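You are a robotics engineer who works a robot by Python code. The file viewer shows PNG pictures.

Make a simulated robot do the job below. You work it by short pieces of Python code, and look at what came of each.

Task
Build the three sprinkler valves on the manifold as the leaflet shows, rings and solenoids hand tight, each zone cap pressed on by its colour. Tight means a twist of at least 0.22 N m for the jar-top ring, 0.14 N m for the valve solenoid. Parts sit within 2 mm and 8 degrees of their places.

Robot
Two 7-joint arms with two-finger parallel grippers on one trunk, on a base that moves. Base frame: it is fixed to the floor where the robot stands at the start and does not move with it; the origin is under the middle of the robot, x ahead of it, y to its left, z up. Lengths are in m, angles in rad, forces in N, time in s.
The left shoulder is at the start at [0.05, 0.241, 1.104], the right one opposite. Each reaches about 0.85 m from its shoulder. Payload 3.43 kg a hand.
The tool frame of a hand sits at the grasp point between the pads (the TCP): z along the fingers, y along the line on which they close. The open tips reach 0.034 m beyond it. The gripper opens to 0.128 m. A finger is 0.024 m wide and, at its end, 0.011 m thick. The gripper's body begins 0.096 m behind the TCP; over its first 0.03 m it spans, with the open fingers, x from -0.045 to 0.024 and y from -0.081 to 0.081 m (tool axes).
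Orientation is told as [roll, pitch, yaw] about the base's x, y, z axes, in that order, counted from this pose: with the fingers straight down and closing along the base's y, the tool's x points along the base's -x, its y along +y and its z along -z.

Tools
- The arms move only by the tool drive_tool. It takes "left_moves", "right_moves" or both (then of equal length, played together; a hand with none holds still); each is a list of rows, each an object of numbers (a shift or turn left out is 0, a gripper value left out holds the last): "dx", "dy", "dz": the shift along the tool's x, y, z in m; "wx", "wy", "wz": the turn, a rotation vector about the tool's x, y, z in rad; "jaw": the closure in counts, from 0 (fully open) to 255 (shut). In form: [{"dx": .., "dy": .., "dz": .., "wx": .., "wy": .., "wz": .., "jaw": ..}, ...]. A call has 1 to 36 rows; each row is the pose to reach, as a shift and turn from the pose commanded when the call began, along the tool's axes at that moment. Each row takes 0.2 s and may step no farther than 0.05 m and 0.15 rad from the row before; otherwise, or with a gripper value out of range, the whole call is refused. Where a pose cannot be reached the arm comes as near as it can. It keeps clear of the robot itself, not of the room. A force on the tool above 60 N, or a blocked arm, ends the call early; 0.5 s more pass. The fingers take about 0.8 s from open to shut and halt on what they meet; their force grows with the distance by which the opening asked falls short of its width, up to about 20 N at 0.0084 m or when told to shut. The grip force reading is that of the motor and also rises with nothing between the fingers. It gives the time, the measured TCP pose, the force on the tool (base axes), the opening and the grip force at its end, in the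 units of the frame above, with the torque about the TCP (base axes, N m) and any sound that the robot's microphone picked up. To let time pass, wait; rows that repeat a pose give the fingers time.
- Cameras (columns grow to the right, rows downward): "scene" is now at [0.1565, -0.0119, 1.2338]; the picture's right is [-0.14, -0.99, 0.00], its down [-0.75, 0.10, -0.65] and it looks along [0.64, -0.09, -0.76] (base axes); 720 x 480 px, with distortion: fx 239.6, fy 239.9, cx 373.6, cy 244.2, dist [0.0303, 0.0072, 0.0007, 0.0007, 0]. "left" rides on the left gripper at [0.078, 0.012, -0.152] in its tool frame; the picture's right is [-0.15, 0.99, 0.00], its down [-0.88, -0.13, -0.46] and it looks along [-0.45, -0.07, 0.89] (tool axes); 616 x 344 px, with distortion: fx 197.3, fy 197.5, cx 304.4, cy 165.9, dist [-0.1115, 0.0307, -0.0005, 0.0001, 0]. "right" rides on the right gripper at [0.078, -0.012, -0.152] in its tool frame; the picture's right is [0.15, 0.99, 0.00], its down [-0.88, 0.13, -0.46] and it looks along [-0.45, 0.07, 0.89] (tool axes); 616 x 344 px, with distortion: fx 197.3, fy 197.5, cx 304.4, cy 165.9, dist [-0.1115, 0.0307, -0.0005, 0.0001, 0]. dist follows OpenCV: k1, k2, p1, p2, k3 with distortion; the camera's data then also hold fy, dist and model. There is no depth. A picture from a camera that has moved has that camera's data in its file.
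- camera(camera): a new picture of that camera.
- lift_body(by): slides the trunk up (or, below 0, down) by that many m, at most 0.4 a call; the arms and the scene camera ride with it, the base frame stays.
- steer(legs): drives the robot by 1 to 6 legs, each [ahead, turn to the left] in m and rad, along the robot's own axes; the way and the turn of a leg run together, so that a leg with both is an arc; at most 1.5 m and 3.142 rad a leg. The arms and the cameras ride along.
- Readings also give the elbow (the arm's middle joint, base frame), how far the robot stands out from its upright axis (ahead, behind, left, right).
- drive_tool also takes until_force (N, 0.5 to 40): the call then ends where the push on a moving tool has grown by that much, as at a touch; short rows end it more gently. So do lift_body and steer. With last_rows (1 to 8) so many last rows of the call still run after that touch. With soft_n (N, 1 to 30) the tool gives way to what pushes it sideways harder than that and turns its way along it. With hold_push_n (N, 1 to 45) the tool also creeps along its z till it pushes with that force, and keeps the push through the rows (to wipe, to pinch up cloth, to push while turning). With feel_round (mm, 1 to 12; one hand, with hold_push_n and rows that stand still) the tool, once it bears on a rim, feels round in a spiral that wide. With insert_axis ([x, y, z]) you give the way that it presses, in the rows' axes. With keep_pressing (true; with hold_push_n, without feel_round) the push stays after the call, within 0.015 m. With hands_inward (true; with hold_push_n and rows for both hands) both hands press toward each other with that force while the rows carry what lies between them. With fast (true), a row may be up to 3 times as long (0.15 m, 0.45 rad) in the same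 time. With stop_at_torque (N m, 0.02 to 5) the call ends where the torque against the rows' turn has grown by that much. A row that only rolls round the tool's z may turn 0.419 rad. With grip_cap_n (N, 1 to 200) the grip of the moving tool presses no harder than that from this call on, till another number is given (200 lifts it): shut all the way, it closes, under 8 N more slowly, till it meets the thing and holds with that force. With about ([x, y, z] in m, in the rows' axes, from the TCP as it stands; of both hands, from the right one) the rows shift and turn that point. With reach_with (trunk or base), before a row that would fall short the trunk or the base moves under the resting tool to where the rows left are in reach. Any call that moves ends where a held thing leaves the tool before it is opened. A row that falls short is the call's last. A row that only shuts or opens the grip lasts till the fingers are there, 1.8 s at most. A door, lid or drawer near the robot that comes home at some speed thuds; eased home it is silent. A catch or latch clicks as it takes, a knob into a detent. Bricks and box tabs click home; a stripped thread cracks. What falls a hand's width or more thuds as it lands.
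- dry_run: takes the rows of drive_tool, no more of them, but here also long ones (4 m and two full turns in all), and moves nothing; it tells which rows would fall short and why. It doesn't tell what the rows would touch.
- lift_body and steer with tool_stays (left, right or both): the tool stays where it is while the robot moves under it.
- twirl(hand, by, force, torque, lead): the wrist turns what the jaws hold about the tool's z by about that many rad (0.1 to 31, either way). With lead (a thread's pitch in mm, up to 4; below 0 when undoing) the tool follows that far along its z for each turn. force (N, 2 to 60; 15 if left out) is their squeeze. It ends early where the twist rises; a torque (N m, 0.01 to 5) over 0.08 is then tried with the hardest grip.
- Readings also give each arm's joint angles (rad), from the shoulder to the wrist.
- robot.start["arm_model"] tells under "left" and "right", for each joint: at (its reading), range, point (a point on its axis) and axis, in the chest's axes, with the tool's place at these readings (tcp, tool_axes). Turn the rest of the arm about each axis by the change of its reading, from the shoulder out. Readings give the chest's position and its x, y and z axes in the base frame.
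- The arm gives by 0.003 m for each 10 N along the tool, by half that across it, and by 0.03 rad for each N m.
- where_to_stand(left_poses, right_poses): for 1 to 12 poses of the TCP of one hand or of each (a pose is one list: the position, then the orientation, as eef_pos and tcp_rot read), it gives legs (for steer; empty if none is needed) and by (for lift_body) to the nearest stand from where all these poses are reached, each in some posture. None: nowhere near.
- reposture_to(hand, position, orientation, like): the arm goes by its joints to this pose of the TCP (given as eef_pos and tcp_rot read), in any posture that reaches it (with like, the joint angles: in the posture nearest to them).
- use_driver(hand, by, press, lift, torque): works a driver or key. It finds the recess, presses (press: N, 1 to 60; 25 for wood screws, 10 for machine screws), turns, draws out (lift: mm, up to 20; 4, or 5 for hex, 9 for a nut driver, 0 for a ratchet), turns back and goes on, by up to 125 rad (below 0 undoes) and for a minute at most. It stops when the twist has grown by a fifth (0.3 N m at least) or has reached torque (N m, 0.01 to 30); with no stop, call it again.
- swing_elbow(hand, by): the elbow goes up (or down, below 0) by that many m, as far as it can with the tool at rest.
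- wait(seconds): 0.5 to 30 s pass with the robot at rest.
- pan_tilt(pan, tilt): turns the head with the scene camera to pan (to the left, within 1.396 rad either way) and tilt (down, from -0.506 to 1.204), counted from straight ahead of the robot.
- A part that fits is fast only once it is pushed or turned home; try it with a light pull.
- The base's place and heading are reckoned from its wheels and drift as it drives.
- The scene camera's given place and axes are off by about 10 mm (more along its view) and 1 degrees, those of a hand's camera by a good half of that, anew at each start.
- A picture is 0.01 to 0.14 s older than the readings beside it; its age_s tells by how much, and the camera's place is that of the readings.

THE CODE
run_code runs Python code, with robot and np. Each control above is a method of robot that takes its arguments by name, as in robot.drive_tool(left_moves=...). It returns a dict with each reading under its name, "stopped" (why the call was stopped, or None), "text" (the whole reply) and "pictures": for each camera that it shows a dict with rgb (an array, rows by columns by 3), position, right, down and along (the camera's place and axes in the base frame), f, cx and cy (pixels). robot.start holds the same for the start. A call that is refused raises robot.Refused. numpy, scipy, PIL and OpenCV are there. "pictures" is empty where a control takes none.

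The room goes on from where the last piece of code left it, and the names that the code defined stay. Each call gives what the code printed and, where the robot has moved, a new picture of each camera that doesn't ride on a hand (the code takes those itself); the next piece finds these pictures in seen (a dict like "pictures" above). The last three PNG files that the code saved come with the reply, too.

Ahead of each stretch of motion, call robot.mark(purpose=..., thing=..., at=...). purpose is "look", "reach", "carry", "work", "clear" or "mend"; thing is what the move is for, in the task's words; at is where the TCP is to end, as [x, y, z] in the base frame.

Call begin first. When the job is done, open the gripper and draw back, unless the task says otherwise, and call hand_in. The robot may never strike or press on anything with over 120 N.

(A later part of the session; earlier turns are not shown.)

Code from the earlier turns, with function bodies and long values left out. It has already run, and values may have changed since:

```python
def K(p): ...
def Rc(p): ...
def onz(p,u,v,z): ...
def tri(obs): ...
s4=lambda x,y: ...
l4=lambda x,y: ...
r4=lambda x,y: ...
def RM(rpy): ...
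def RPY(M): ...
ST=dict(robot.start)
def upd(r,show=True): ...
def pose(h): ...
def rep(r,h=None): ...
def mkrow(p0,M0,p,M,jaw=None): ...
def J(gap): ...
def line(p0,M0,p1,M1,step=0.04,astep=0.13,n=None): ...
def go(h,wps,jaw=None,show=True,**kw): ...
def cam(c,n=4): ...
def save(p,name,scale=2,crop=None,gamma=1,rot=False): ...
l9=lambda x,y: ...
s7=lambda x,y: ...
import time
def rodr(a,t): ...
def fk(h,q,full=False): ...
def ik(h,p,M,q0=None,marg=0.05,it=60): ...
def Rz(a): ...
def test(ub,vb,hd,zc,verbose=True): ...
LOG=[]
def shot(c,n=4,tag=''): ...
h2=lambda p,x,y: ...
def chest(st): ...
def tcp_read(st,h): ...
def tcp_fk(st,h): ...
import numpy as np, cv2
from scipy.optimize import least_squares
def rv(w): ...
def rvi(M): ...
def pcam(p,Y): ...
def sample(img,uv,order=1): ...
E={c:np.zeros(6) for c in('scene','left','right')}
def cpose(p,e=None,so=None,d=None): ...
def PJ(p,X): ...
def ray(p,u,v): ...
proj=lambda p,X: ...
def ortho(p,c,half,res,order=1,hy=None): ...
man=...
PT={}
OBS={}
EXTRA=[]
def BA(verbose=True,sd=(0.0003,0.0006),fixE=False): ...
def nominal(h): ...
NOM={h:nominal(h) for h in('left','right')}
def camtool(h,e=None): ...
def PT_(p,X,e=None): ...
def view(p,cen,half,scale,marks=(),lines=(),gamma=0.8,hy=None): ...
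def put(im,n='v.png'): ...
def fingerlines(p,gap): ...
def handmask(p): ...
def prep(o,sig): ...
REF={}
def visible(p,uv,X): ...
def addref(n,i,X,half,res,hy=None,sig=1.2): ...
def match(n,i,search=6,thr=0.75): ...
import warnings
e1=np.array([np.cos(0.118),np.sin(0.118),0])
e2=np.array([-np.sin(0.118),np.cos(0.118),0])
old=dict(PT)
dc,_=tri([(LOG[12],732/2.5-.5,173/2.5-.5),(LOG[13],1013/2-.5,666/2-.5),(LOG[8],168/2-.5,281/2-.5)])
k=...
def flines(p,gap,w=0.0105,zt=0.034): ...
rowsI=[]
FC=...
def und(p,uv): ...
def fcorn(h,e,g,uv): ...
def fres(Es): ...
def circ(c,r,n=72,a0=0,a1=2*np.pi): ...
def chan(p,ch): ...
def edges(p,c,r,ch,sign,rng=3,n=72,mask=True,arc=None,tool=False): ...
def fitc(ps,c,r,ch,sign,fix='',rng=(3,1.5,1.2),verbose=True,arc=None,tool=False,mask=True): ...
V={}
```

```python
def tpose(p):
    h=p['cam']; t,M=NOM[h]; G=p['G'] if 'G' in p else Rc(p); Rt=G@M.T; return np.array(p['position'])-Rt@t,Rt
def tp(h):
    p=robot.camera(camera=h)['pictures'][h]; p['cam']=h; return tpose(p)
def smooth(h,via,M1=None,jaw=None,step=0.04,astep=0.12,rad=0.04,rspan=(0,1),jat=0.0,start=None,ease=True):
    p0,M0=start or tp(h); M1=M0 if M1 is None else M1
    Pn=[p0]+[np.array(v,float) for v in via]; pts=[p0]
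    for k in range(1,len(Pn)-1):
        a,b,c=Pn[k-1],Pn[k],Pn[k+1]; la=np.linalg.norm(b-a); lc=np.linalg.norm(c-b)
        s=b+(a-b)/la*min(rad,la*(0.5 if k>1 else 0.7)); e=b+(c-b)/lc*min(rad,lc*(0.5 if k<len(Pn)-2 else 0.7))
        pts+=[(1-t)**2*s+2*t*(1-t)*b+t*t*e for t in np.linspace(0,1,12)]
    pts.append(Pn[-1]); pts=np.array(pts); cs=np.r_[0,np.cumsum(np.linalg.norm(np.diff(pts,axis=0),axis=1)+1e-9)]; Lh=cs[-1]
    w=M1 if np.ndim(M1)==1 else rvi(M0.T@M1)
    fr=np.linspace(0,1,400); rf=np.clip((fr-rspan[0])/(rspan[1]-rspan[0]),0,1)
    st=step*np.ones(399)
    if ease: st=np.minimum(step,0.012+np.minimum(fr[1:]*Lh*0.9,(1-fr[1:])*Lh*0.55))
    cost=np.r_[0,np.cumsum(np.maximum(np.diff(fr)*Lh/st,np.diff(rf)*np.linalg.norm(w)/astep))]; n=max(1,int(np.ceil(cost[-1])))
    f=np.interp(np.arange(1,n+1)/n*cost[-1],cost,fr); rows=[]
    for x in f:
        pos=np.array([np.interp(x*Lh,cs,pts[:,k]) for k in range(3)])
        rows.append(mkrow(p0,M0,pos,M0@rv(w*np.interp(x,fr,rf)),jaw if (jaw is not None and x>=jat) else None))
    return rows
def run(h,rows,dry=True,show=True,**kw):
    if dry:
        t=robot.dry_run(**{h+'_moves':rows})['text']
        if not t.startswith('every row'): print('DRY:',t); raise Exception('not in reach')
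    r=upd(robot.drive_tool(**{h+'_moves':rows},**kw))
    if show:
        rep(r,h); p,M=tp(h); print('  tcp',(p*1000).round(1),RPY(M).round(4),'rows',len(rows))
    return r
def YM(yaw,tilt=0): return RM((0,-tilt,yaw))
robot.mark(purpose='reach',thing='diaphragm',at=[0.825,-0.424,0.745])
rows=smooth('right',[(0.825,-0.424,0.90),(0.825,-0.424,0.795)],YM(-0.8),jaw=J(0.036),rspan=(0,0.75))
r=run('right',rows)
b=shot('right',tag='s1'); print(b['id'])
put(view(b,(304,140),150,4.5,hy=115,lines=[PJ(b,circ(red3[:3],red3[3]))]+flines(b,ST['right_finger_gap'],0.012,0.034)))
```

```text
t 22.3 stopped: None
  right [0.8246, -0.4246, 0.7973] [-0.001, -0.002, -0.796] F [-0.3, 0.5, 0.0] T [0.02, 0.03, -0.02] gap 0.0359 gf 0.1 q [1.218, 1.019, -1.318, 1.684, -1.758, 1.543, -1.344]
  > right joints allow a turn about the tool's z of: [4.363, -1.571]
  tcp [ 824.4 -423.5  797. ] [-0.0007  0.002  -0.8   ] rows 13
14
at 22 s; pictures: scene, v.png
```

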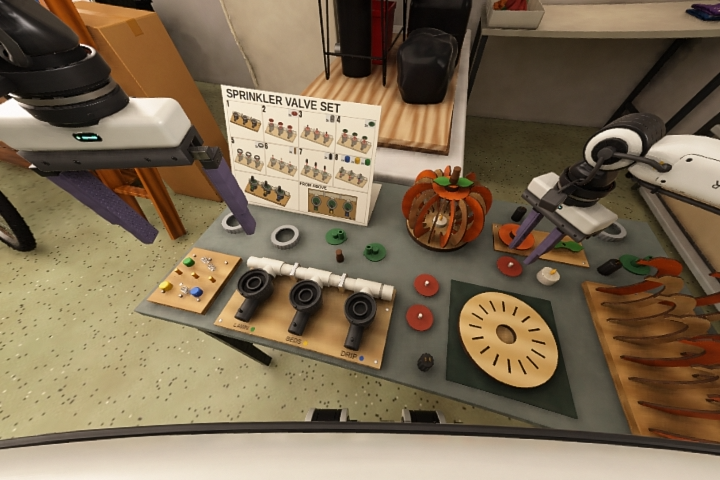

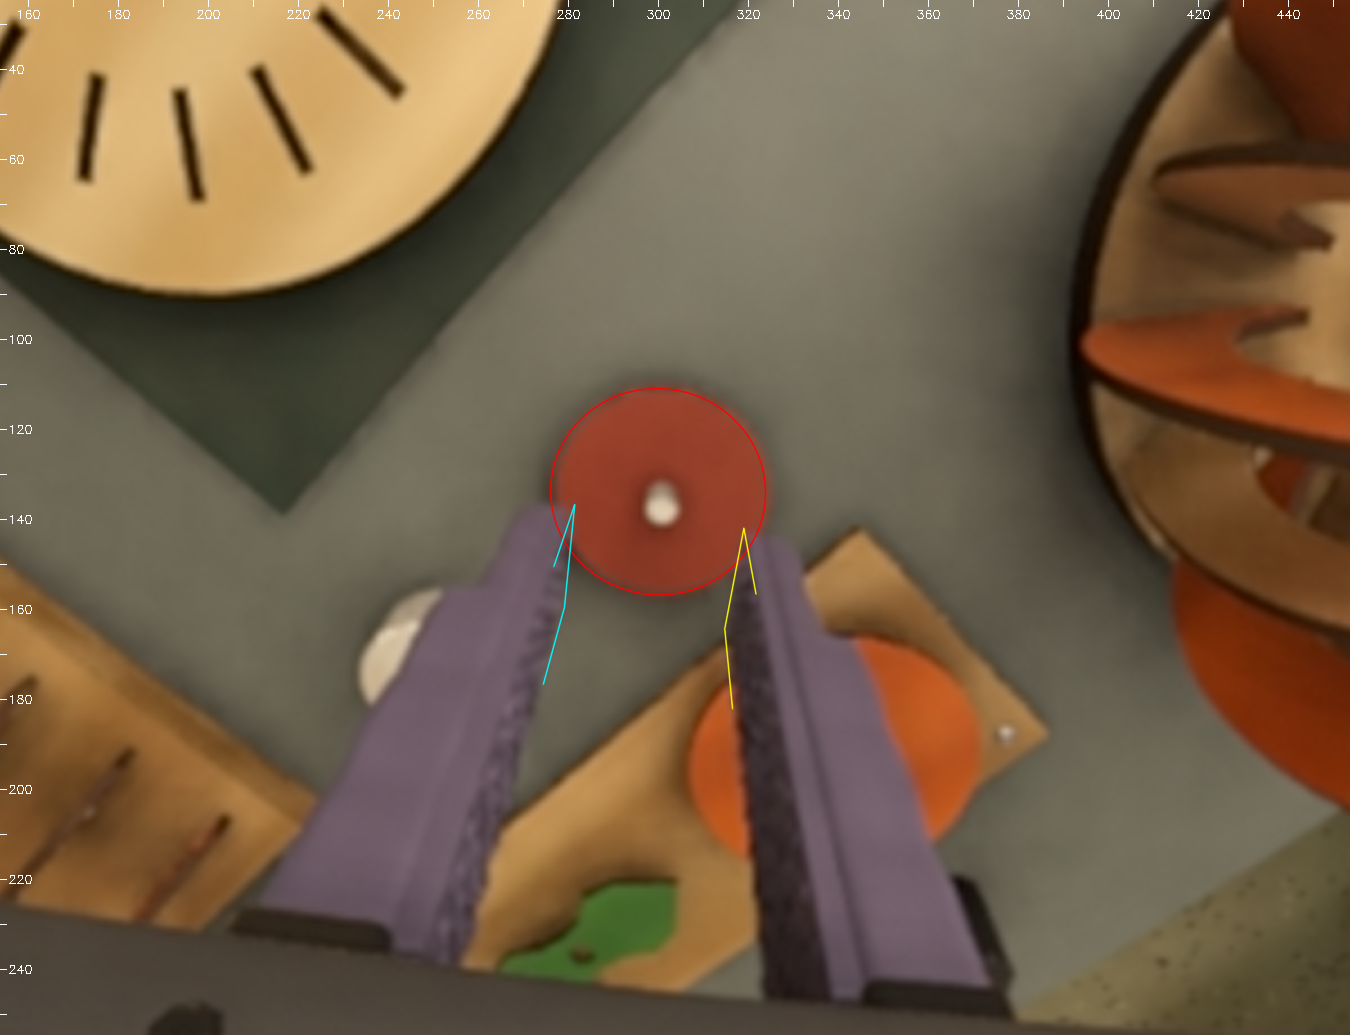

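```python
def fres(Es):
    r=[]
    for h in FC:
        g,uv=FC[h][0]; X=fcorn(h,Es[h],g+0.0024,uv)
        r+=[X[:,0].mean()/0.0007,(X[:2,2].mean()-X[2:,2].mean())/0.0015]
    return np.array(r)
EXTRA[:]=[fres]
def addimg(p,search=8,thr=0.75,v=True):
    got=[n for n in REF if (not n.startswith('fl') or p['cam']!='x') and match(n,p['id'],search,thr)]
    if v: print(p['id'],'matched',[g for g in got if not g.startswith('fl')],sum(g.startswith('fl') for g in got))
    return got
addref('lidscrew',14,onz(b,377.3,187.5,0.709),0.005,0.0005)
for i in (12,9,13,10): match('lidscrew',i,8)
addimg(b); NOM={h:nominal(h) for h in('left','right')}; BA()
for h in FC: print(h,fcorn(h,E[h],FC[h][0][0]+0.0024,FC[h][0][1]).round(4).tolist(),camtool(h)[0])
red3=fitc([LOG[i] for i in (11,12,13,14)],red3[:3],red3[3],'red',-1)
x=fitc([b],red3[:3],red3[3],'red',-1,fix='z')
ls=[PJ(b,circ(x[:3],x[3])),PJ(b,circ(np.r_[x[:2],0.7095],0.0043)),PJ(b,circ(np.r_[x[:2],0.724],0.0043))]
put(np.hstack([view(b,(300,140),32,14,lines=ls+flines(b,0.0359+0.0024,0.012)),view(LOG[11],PJ(LOG[11],x[:3]),16,14,hy=32,lines=[PJ(LOG[11],circ(np.r_[x[:2],z],0.0043)) for z in (0.7095,0.724)])]))
```

```text
14 matched ['pmRR', 'disc0', 'lidscrew'] 0
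scene [ -6.9   3.8  -2.8  21.2  -4.7 -15.8] +- [0.5 0.6 0.6 0.9 0.8 0.9]
left [-1.4  2.5  9.   0.1  1.1 -5.5] +- [0.3 0.6 0.6 0.8 0.7 1. ]
right [ 6.4 -1.5  9.7  3.3 -0.8 -2. ] +- [0.3 0.5 0.6 0.9 0.8 1. ]
{'stand0': array([ 11.7,   2.6, -18.7]), 'mid': array([ 2.8,  1.8, -1.1])}
rms px {0: (58, 0.11), 1: (62, 0.06), 2: (67, 0.07), 3: (53, 0.08), 4: (13, 0.3), 5: (78, 0.09), 6: (61, 0.06), 8: (58, 0.1), 9: (43, 0.21), 10: (51, 0.12), 11: (36, 0.08), 12: (21, 0.15), 13: (40, 0.16), 14: (3, 0.15)}
left [[0.0116, -0.0654, 0.0324], [-0.0132, -0.0654, 0.0332], [0.0116, 0.0654, 0.0332], [-0.0133, 0.0654, 0.033]] [ 0.0719  0.0068 -0.1446]
right [[0.0119, -0.0653, 0.0329], [-0.013, -0.0653, 0.0341], [0.0111, 0.0653, 0.0335], [-0.0124, 0.0653, 0.0328]] [ 0.0739 -0.005  -0.1437]
circle [ 825.74 -423.95  708.98   29.17] n [72, 72, 72, 51] med 0.09
circle [ 825.67 -423.89  708.98   29.11] n [51] med 0.07
at 22 s; pictures: v.png
```

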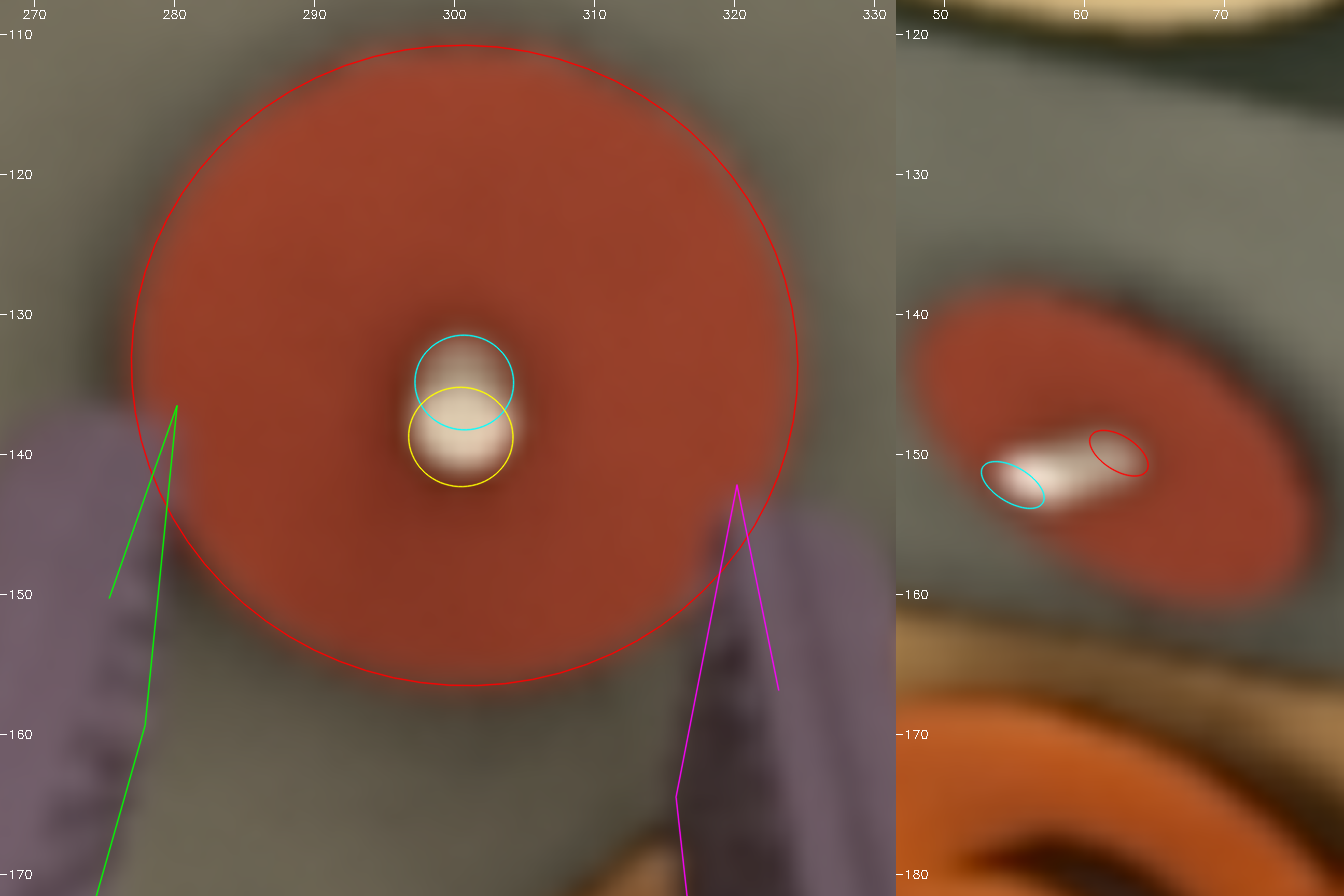

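```python
def rows_to(h,pts,M1=None,jaw=None,start=None):
    p0,M0=start or tp(h); M1=M0 if M1 is None else M1
    return [mkrow(p0,M0,np.array(p),M1,jaw) for p in pts]
c=red3[:2]
pts=[(*c,z) for z in (0.785,0.770,0.757,0.751,0.748,0.746,0.744,0.742,0.740)]
r=run('right',rows_to('right',pts,YM(-0.8),J(0.022)),until_force=2.5)
b=shot('right',tag='s1'); print(b['id'])
x=fitc([b],red3[:3],red3[3],'red',-1,fix='z')
put(view(b,(300,150),50,10,lines=[PJ(b,circ(x[:3],x[3]))]+flines(b,ST['right_finger_gap']+0.0024,0.012)))
```

```text
t 25.6 stopped: None
  right [0.8265, -0.4251, 0.7387] [-0.003, -0.002, -0.796] F [0.4, 0.1, -0.1] T [-0.01, 0.0, -0.01] gap 0.0226 gf 0.1 q [1.124, 0.983, -1.356, 1.613, -1.822, 1.422, -1.367]
  > right joints allow a turn about the tool's z of: [4.363, -1.571]
  tcp [ 826.9 -423.8  738.5] [-0.0005  0.0005 -0.7984] rows 9
15
Traceback (most recent call last):
  File "code25", line 9, in <module>
    x=fitc([b],red3[:3],red3[3],'red',-1,fix='z')
  File "code22", line 49, in fitc
    s=least_squares(res,x[free],loss='cauchy',f_scale=0.25,x_scale=0.001); x[free]=s.x
  File "code22", line 48, in res
    return np.concatenate(o)
           ~~~~~~~~~~~~~~^^^
ValueError: need at least one array to concatenate
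at 26 s; pictures: scene
```

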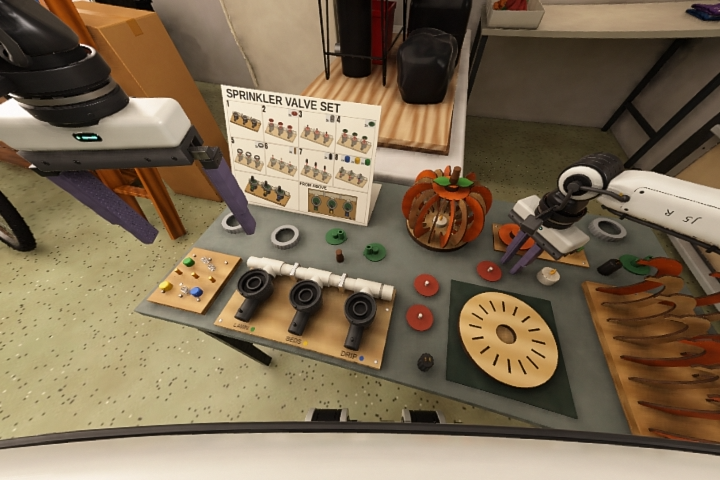

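```python
c=shot('scene',tag='s1'); print(c['id'])
X=onz(c,489,270.5,0.709); print(X)
red3b=fitc([b,c],X,0.029,'red',-1)
put(np.hstack([view(b,(304,130),80,6,hy=80),view(c,(505,262),30,10,hy=48)]))
print(r['text'])
```

```text
16
[ 0.7927 -0.3794  0.709 ]
circle [ 793.55 -378.51  708.23   29.09] n [72, 72] med 0.07
t: 25.6
left_eef_pos: [0.5298, 0.1066, 0.97]
left_tcp_rot: [0.003, -0.001, 0.498]
left_force: [0.4, 0.7, 0.5]
left_torque: [-0.01, 0.0, 0.0]
left_finger_gap: 0.1284
left_grasp_force: 0.1
left_joint angles: [1.651, 1.073, -1.306, 2.066, -1.374, 1.847, -1.972]
left_elbow: [0.2936, 0.2689, 1.122]
right_eef_pos: [0.8265, -0.4251, 0.7387]
right_tcp_rot: [-0.003, -0.002, -0.796]
right_force: [0.4, 0.1, -0.1]
right_torque: [-0.01, 0.0, -0.01]
right_finger_gap: 0.0226
right_grasp_force: 0.1
right_joint angles: [1.124, 0.983, -1.356, 1.613, -1.822, 1.422, -1.367]
right_elbow: [0.6461, -0.6587, 1.0265]
right joints allow a turn about the tool's z of: [4.363, -1.571]
trunk travel left (down, up): [-0.271, 0.13]
robot x, y, heading: [0.2653, -0.2777, 0.353]
stands out: [0.542, 0.28, 0.57, 0.554]
chest position: [0.2674, -0.2787, 1.1021]
chest axes: [[0.9374, 0.3483, 0.0], [-0.3483, 0.9374, 0.0], [0.0, 0.0, 1.0]]
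head pan, tilt: [-0.002, 0.949]
at 26 s; pictures: v.png
```

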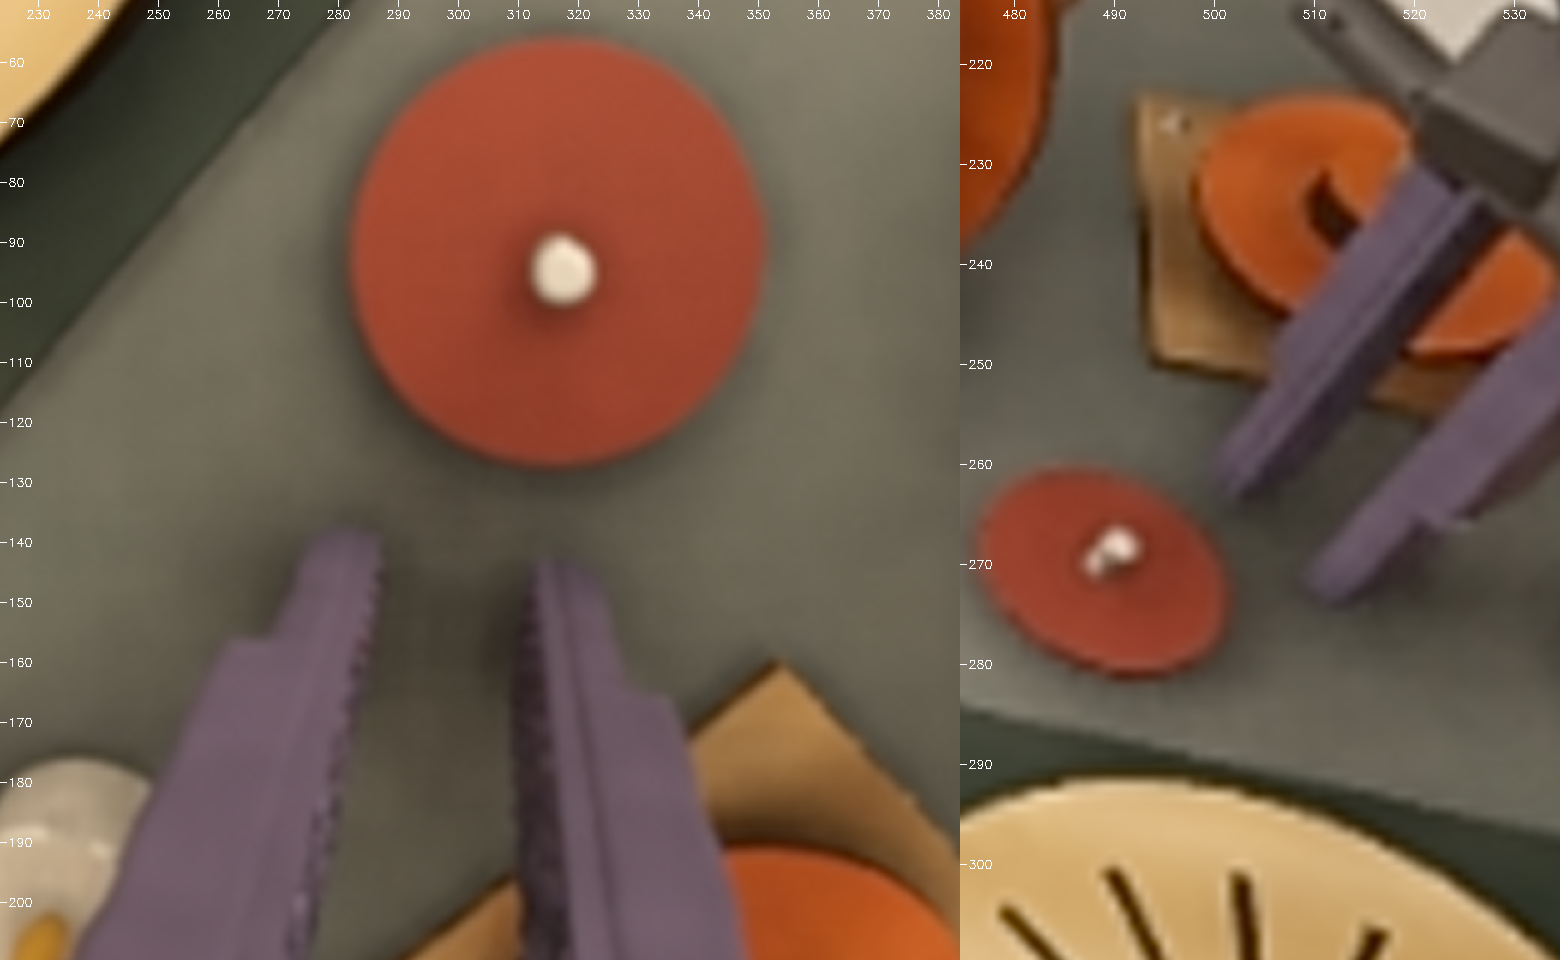

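```python
print('stem',tri([(LOG[13],916/2-.5,335/2-.5),(LOG[11],170/2.5-.5,635/2.5-.5),(LOG[3],412,134.4)]))
print('candle',tri([(LOG[13],883/2-.5,440/2-.5),(LOG[11],350/2.5-.5,503/2.5-.5),(LOG[12],781/2.5-.5,522/2.5-.5)]))
pc=np.array([0.852,-0.234])
put(np.hstack([view(LOG[i],PJ(LOG[i],[*pc,0.79]),70,5,lines=[PJ(LOG[i],circ([*pc,z],r)) for z,r in((0.79,0.09),(0.83,0.075),(0.85,0.05))]) for i in (3,13)]))
```

```text
stem (array([ 0.8932, -0.2309,  0.8988]), [array([-0.1,  0.6]), array([-0.6,  1. ]), array([0.1, 0.1])])
candle (array([ 0.9034, -0.2313,  0.7221]), [array([-1. , -0.2]), array([-0.5, -0.7]), array([-0.7,  0.3])])
at 26 s; pictures: v.png
```

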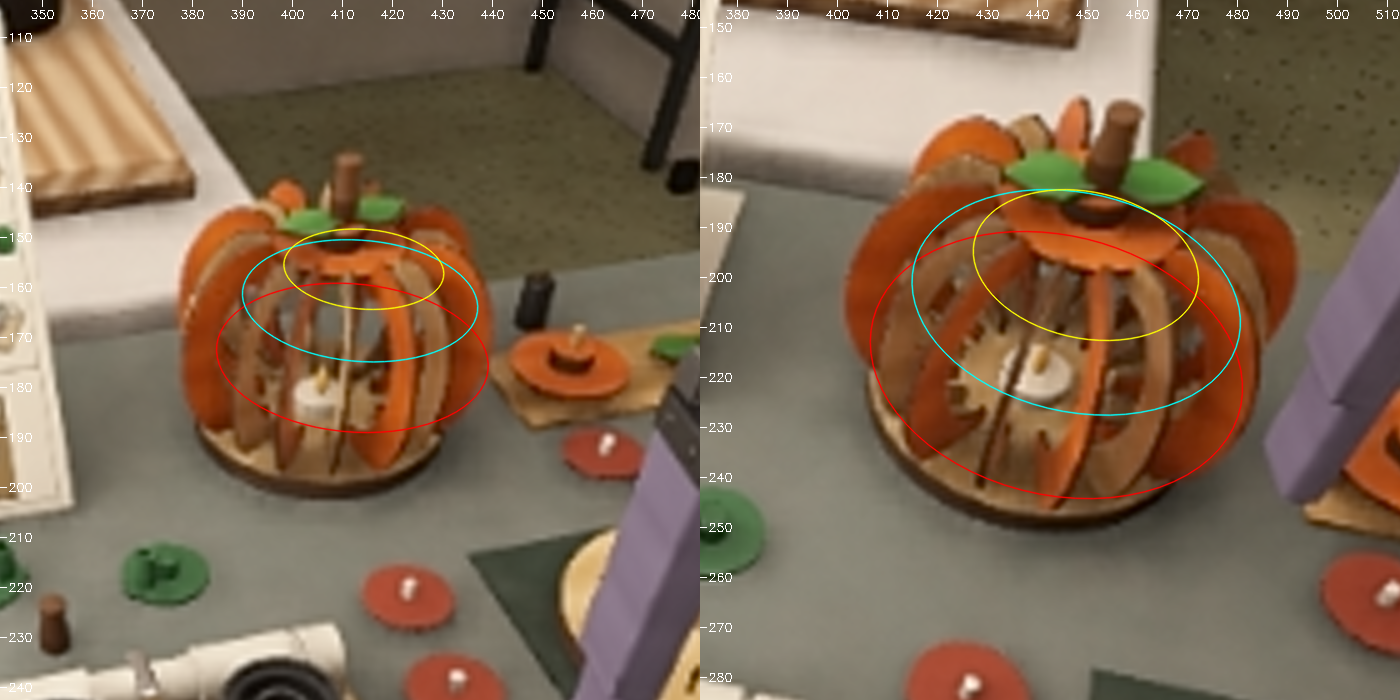

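```python
CMD={'right':(np.array([0.8263,-0.4245,0.738]),YM(-0.8)),'left':tp('left')}
ERR=[]
def run(h,rows,dry=True,show=True,**kw):
    if dry:
        t=robot.dry_run(**{h+'_moves':rows})['text']
        if not t.startswith('every row'): print('DRY:',t); raise Exception('not in reach')
    r=upd(robot.drive_tool(**{h+'_moves':rows},**kw)); p,M=tp(h)
    free=r['stopped'] is None and not any(k in kw for k in('hold_push_n','soft_n','feel_round','reach_with','about'))
    if free:
        w=rows[-1]; p0,M0=CMD[h]; CMD[h]=(p0+M0@[w.get(k,0) for k in('dx','dy','dz')],M0@rv([w.get(k,0) for k in('wx','wy','wz')]))
    else: CMD[h]=(p,M)
    e=p-CMD[h][0]; ERR.append((h,p,e,free))
    if show:
        rep(r,h); print('  tcp',(p*1000).round(1),RPY(M).round(4),'rows',len(rows),'err',(e*1000).round(1),(1000*rvi(M@CMD[h][1].T)).round(1))
    return r
red3=red3b; c=red3[:2]; p0=CMD['right'][0]
robot.mark(purpose='mend',thing='diaphragm',at=[*c,0.748])
rows=smooth('right',[p0+[0,0,0.035],(*c,0.773),(*c,0.7485)],YM(-1.5),start=CMD['right'],rad=0.015,rspan=(0.1,0.8),jaw=J(0.024))
r=run('right',rows)
b=shot('right',tag='s1'); print(b['id'])
x=fitc([b],red3[:3],red3[3],'red',-1,fix='z')
put(view(b,(300,150),50,10,lines=[PJ(b,circ(x[:3],x[3]))]+flines(b,ST['right_finger_gap']+0.0024,0.012)))
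```

```text
t 27.6 stopped: None
  right [0.7954, -0.3779, 0.7489] [0.005, -0.002, -1.499] F [-0.9, -0.1, -0.7] T [0.0, 0.0, -0.02] gap 0.0239 gf 0.0 q [1.101, 0.911, -1.318, 1.724, -1.874, 1.492, -0.497]
  > right joints allow a turn about the tool's z of: [3.491, -2.443]
  tcp [ 795.  -376.4  749.2] [ 0.0033 -0.0043 -1.4989] rows 8 err [1.5 2.1 0.7] [-4.1 -3.6  1.1]
17
circle [ 792.76 -378.73  708.23   29.39] n [30] med 0.09
at 28 s; pictures: scene, v.png
```

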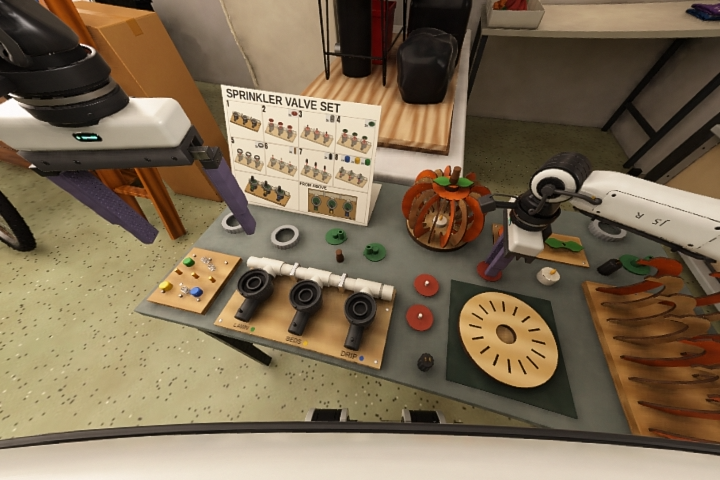

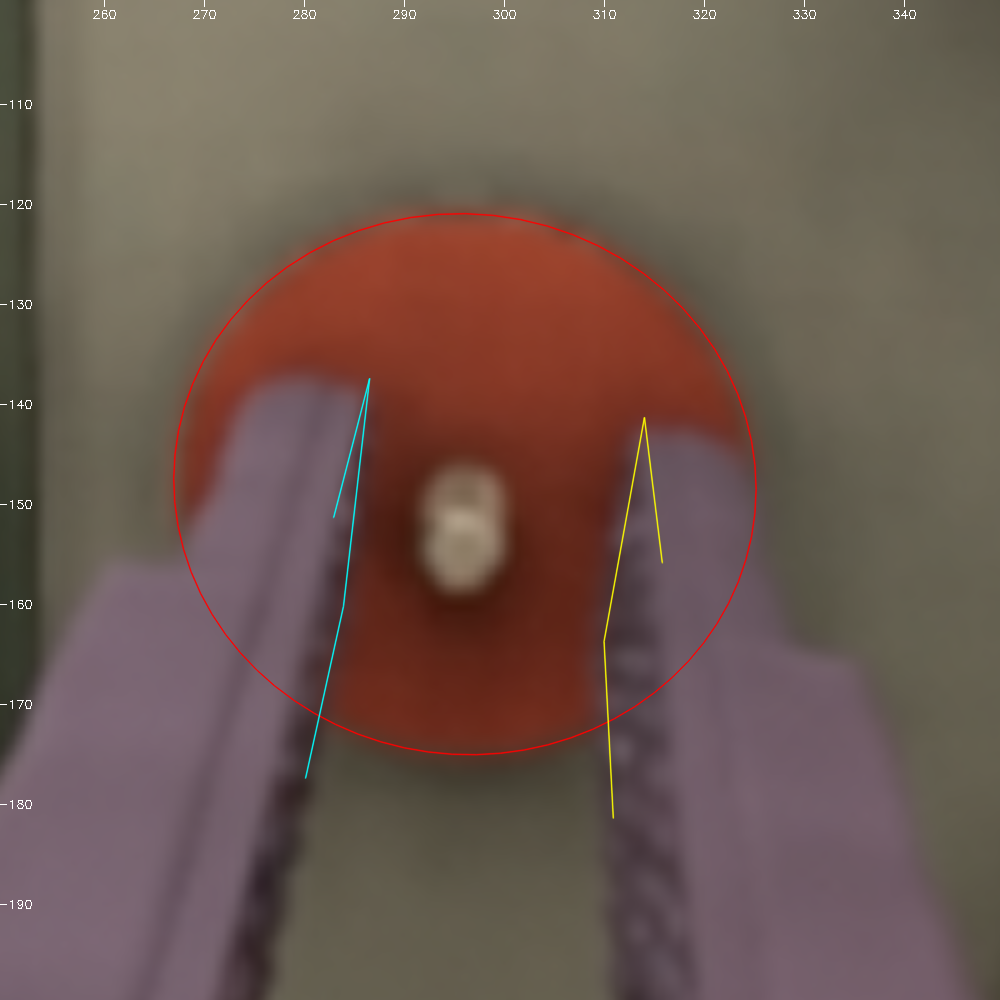

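```python
def rel(h,d,jaw=None,dM=None):
    """row for a base-frame shift d (and base-frame turn dM) of the present pose"""
    p0,M0=CMD[h]; return mkrow(p0,M0,p0+np.array(d,float),M0 if dM is None else dM@M0,jaw)
p,M=tp('right'); d=np.array([0.793,-0.3786,0.7472])-p
r=run('right',[rel('right',d),rel('right',d,255)])
b=shot('right',tag='s1'); print(b['id'])
x=fitc([b],red3[:3],red3[3],'red',-1,fix='z')
put(view(b,(300,150),50,10,lines=[PJ(b,circ(x[:3],x[3]))]+flines(b,ST['right_finger_gap']+0.0024,0.012)))
```

```text
t 28.5 stopped: None
  right [0.7918, -0.3804, 0.7455] [0.005, -0.002, -1.499] F [-0.2, 0.7, -0.6] T [0.02, 0.02, 0.0] gap 0.0063 gf 19.6 q [1.093, 0.92, -1.319, 1.737, -1.878, 1.485, -0.496]
  > right joints allow a turn about the tool's z of: [3.491, -2.443]
  tcp [ 792.5 -379.5  745. ] [ 0.0033 -0.0021 -1.4958] rows 2 err [ 1.   1.1 -1.5] [-1.9 -3.4  4.2]
18
circle [ 792.24 -378.41  708.23   28.97] n [36] med 0.07
at 29 s; pictures: scene, v.png
```

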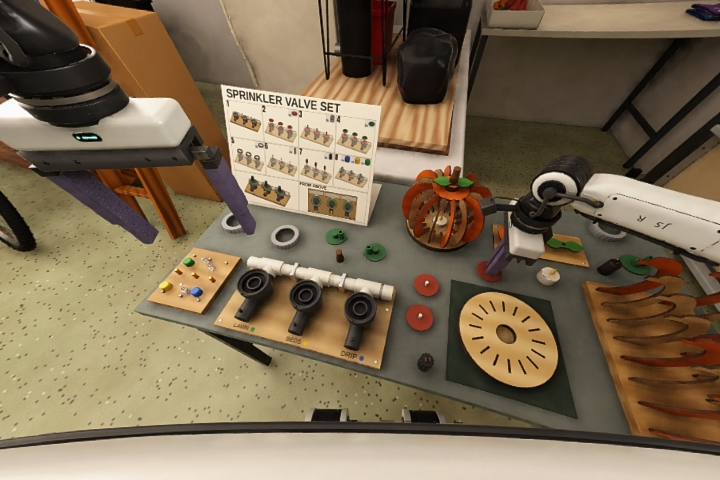

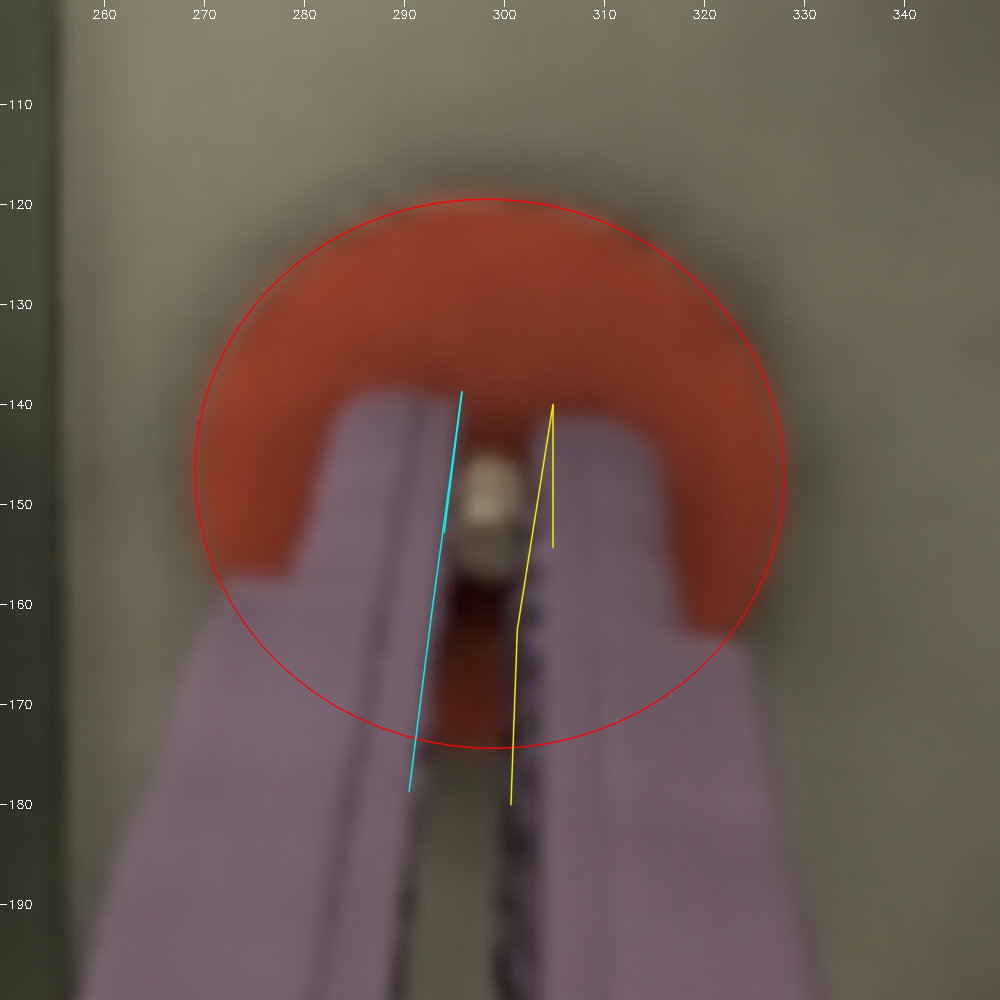

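```python
time.sleep(1.0); p,M=tp('right'); print((p*1000).round(1),RPY(M))
VS={}
for n in (1,2,3):
    ps=[LOG[i] for i in (11,12,13)]
    a1=fitc(ps,np.r_[V[n][:2],0.764],0.0125,'log',+1,rng=(1.5,1.2,1))
    a2=fitc(ps,a1[:3],0.017,'log',-1,rng=(1.5,1.2,1))
    a3=fitc(ps,a1[:3],0.026,'log',+1,rng=(1.5,1.2,1))
    VS[n]=(a1,a2,a3)
put(np.vstack([np.hstack([view(LOG[i],PJ(LOG[i],V[n]),25,10,gamma=0.5,lines=[PJ(LOG[i],circ(x[:3],x[3])) for x in VS[n]]) for i in (11,12,13)]) for n in (2,3)]))
```

```text
[ 792.5 -379.5  745. ] [ 0.0033 -0.0021 -1.4958]
circle [538.6  104.91 764.05  11.02] n [72, 42, 72] med 0.19
circle [539.31 105.18 762.35  15.56] n [72, 72, 72] med 0.18
circle [539.22 105.36 762.41  23.66] n [72, 55, 71] med 0.13
circle [554.25 -12.33 761.    11.14] n [72, 52, 72] med 0.09
circle [554.16 -12.31 761.8   15.56] n [72, 63, 72] med 0.17
circle [553.92 -12.11 762.15  23.74] n [68, 55, 70] med 0.1
circle [ 568.62 -129.29  762.33   10.96] n [72, 72, 72] med 0.19
circle [ 568.56 -128.92  763.16   15.74] n [72, 65, 72] med 0.23
circle [ 568.77 -129.42  762.27   23.69] n [67, 57, 72] med 0.14
at 29 s; pictures: v.png
```

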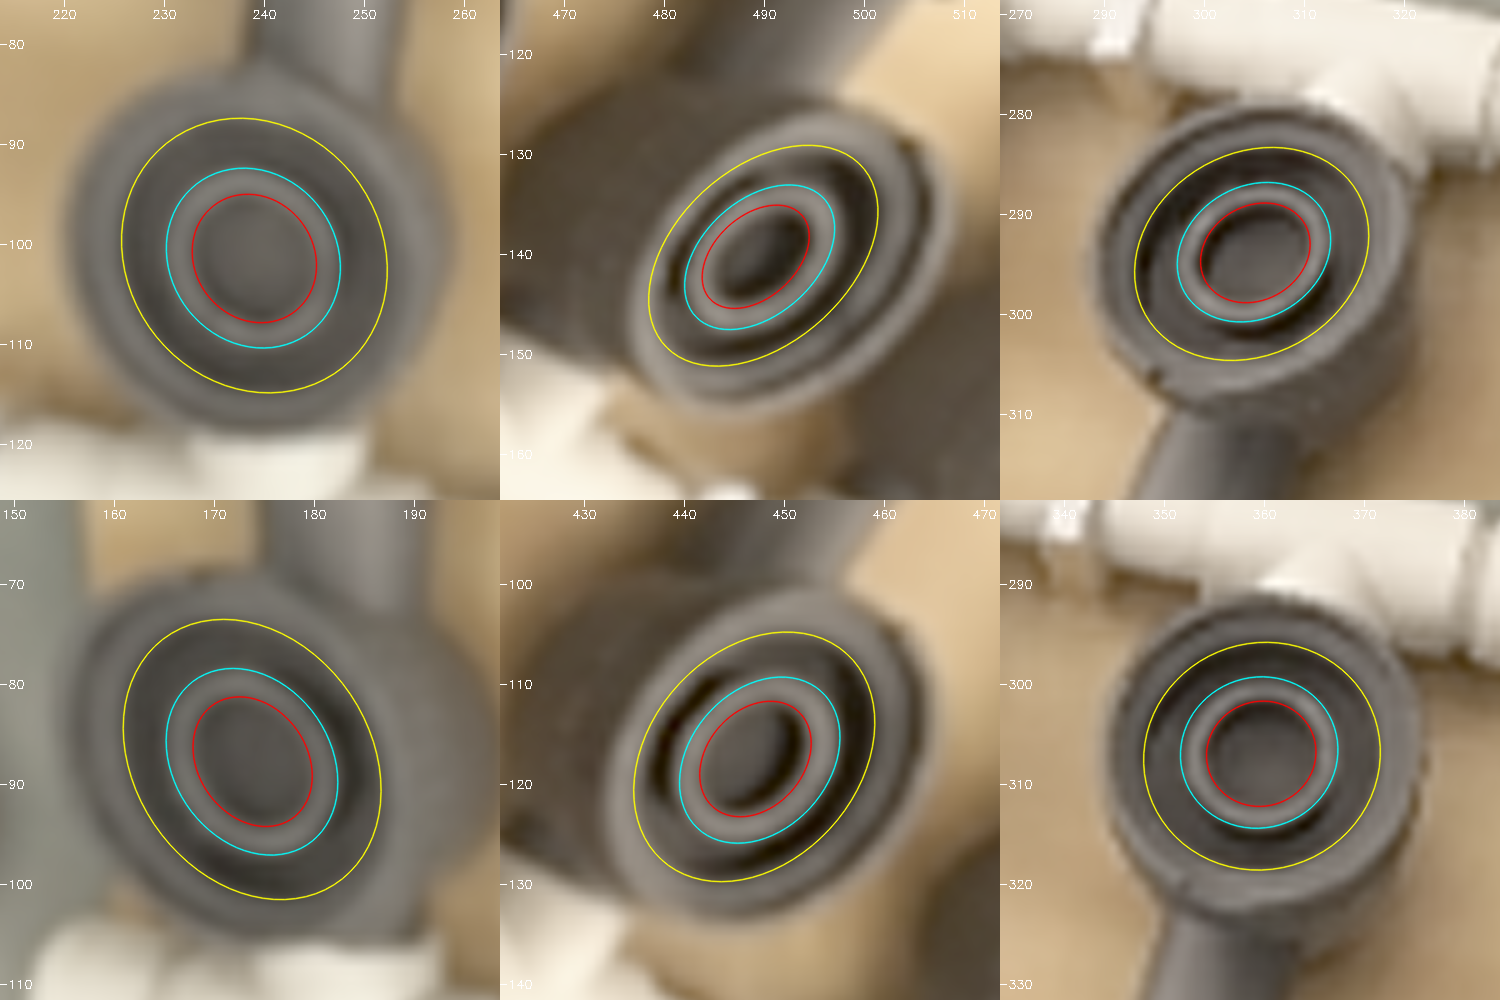

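```python
VC={1:np.array([0.5392,0.1053]),2:np.array([0.554,-0.0121]),3:np.array([0.5687,-0.1294])}
robot.mark(purpose='carry',thing='diaphragm',at=[*VC[3],0.799])
p0=CMD['right'][0]; hv=np.r_[VC[3]+0.03*np.array([0.697,-0.717]),0.845]
rows=smooth('right',[p0+[0,0,0.07],hv+[0.05,-0.05,0.005],hv],YM(-0.8),start=CMD['right'],rspan=(0.25,0.9))
r=run('right',rows)
b=shot('right',tag='s1'); print(b['id']); addimg(b)
time.sleep(1); print(tp('right')[0])
put(view(b,(300,120),130,5,hy=100,gamma=0.6,lines=[PJ(b,circ(x[:3],x[3])) for x in VS[3]]))
```

```text
t 31.1 stopped: None
  right [0.5896, -0.15, 0.8439] [0.004, 0.004, -0.8] F [0.1, 0.8, 0.2] T [0.0, 0.01, -0.05] gap 0.0064 gf 19.8 q [1.358, 0.222, -1.436, 1.899, -1.744, 1.716, -0.335]
  > right joints allow a turn about the tool's z of: [3.316, -2.618]
  tcp [ 590.3 -149.2  844.1] [ 0.004  -0.0004 -0.7989] rows 11 err [ 0.7  1.7 -0.9] [ 2.5 -3.2  1.1]
19
19 matched ['DRIP', 'psFR'] 2
[ 0.5903 -0.1492  0.8441]
at 31 s; pictures: scene, v.png
```

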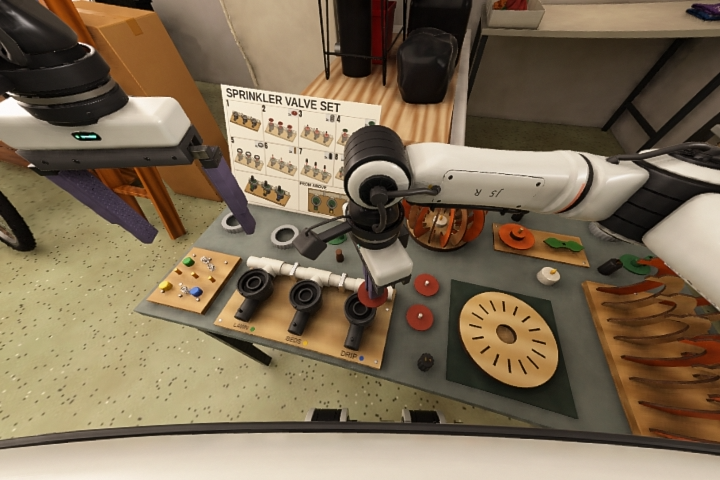

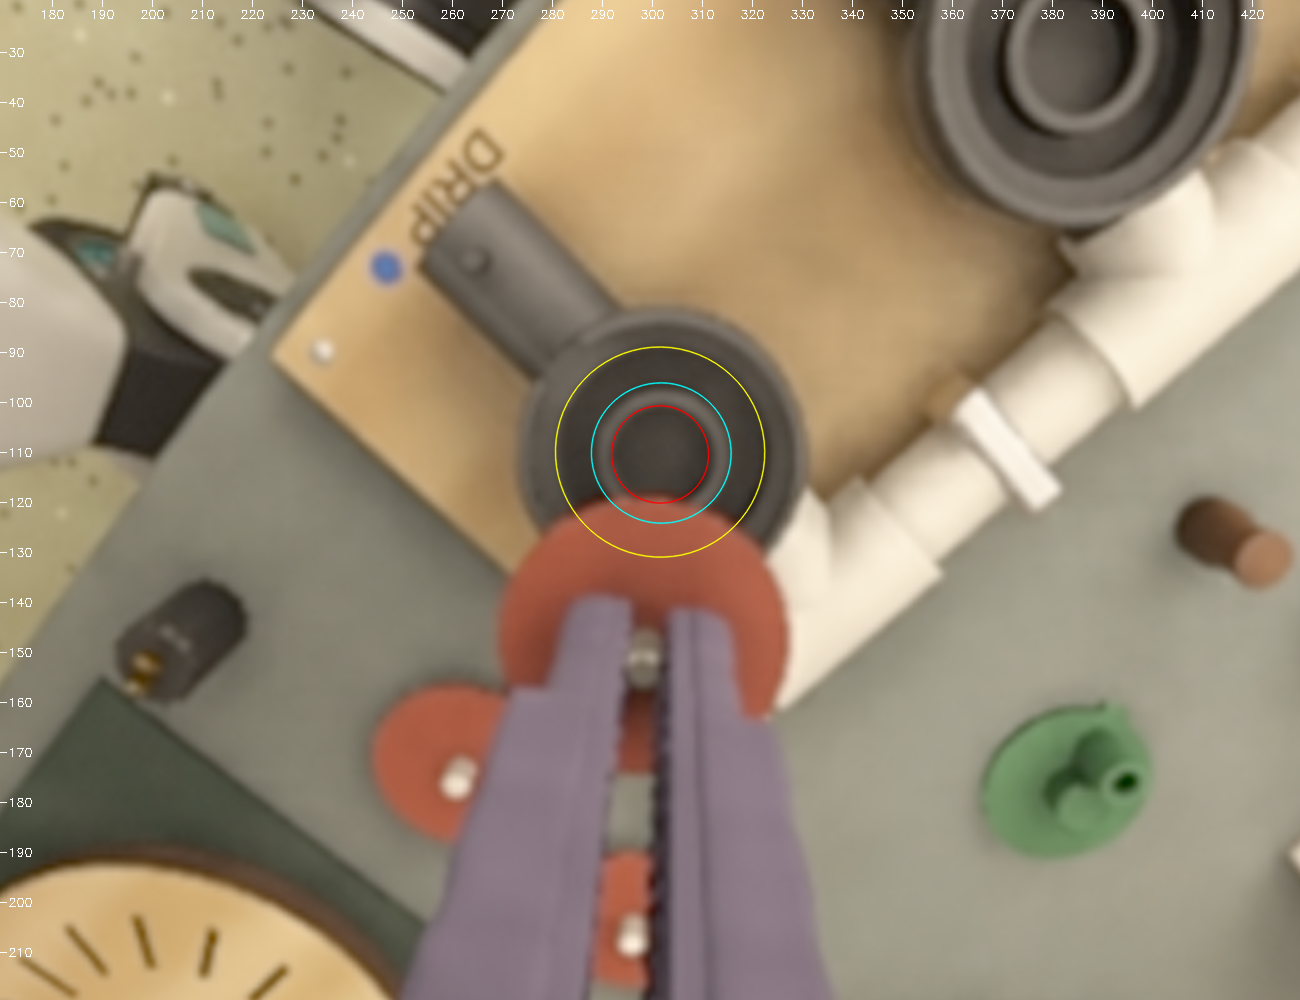

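```python
def maskheld(p,cyl):
    m=handmask(p).copy()
    for (c,r,z0,z1) in cyl:
        X=np.vstack([circ([c[0],c[1],z],r+0.002,24) for z in(z0,z1)]); cv2.fillConvexPoly(m,cv2.convexHull(PT_(p,X).round().astype(np.int32)),1)
    p['mask']=m
hd=fitc([b],[0.001,0,0.0368],0.0291,'red',-1,fix='r',tool=True)
hd2=fitc([b],[0.001,0,0.0368],0.0291,'red',-1,fix='z',tool=True)
maskheld(b,[(hd,0.0291,0.035,0.039)])
def fitvalve(p,n,verbose=True):
    o=[fitc([p],np.r_[VC[n],0.7623],r,'log',s,fix='z',rng=(2,1.2,1),verbose=verbose) for r,s in((0.011,1),(0.0156,-1),(0.0237,1))]
    return np.array(o)
o=fitvalve(b,3); o2=fitvalve(b,2)
rim=fitc([b],np.r_[VC[3],0.767],0.033,'wood',1,fix='z')
put(np.hstack([view(b,(301,125),48,9,gamma=0.5,hy=55,lines=[PJ(b,circ(x[:3],x[3])) for x in list(o)+[rim]]+[PT_(b,circ(hd[:3],hd[3]))]),view(b,(385,40),40,9,gamma=0.5,hy=55)]))
```

```text
circle [ 0.5  -0.45 40.5  29.1 ] n [37] med 0.13
circle [ 1.97 -0.54 36.8  28.52] n [37] med 0.13
circle [ 569.28 -129.11  762.3    11.54] n [56] med 0.05
circle [ 569.39 -129.11  762.3    14.94] n [52] med 0.07
circle [ 569.4  -128.77  762.3    23.96] n [50] med 0.07
circle [554.46 -12.61 762.3   11.42] n [72] med 0.06
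circle [554.74 -12.28 762.3   15.31] n [70] med 0.14
circle [554.56 -11.91 762.3   23.82] n [67] med 0.07
circle [ 568.94 -129.12  767.     32.5 ] n [41] med 0.19
at 31 s; pictures: v.png
```

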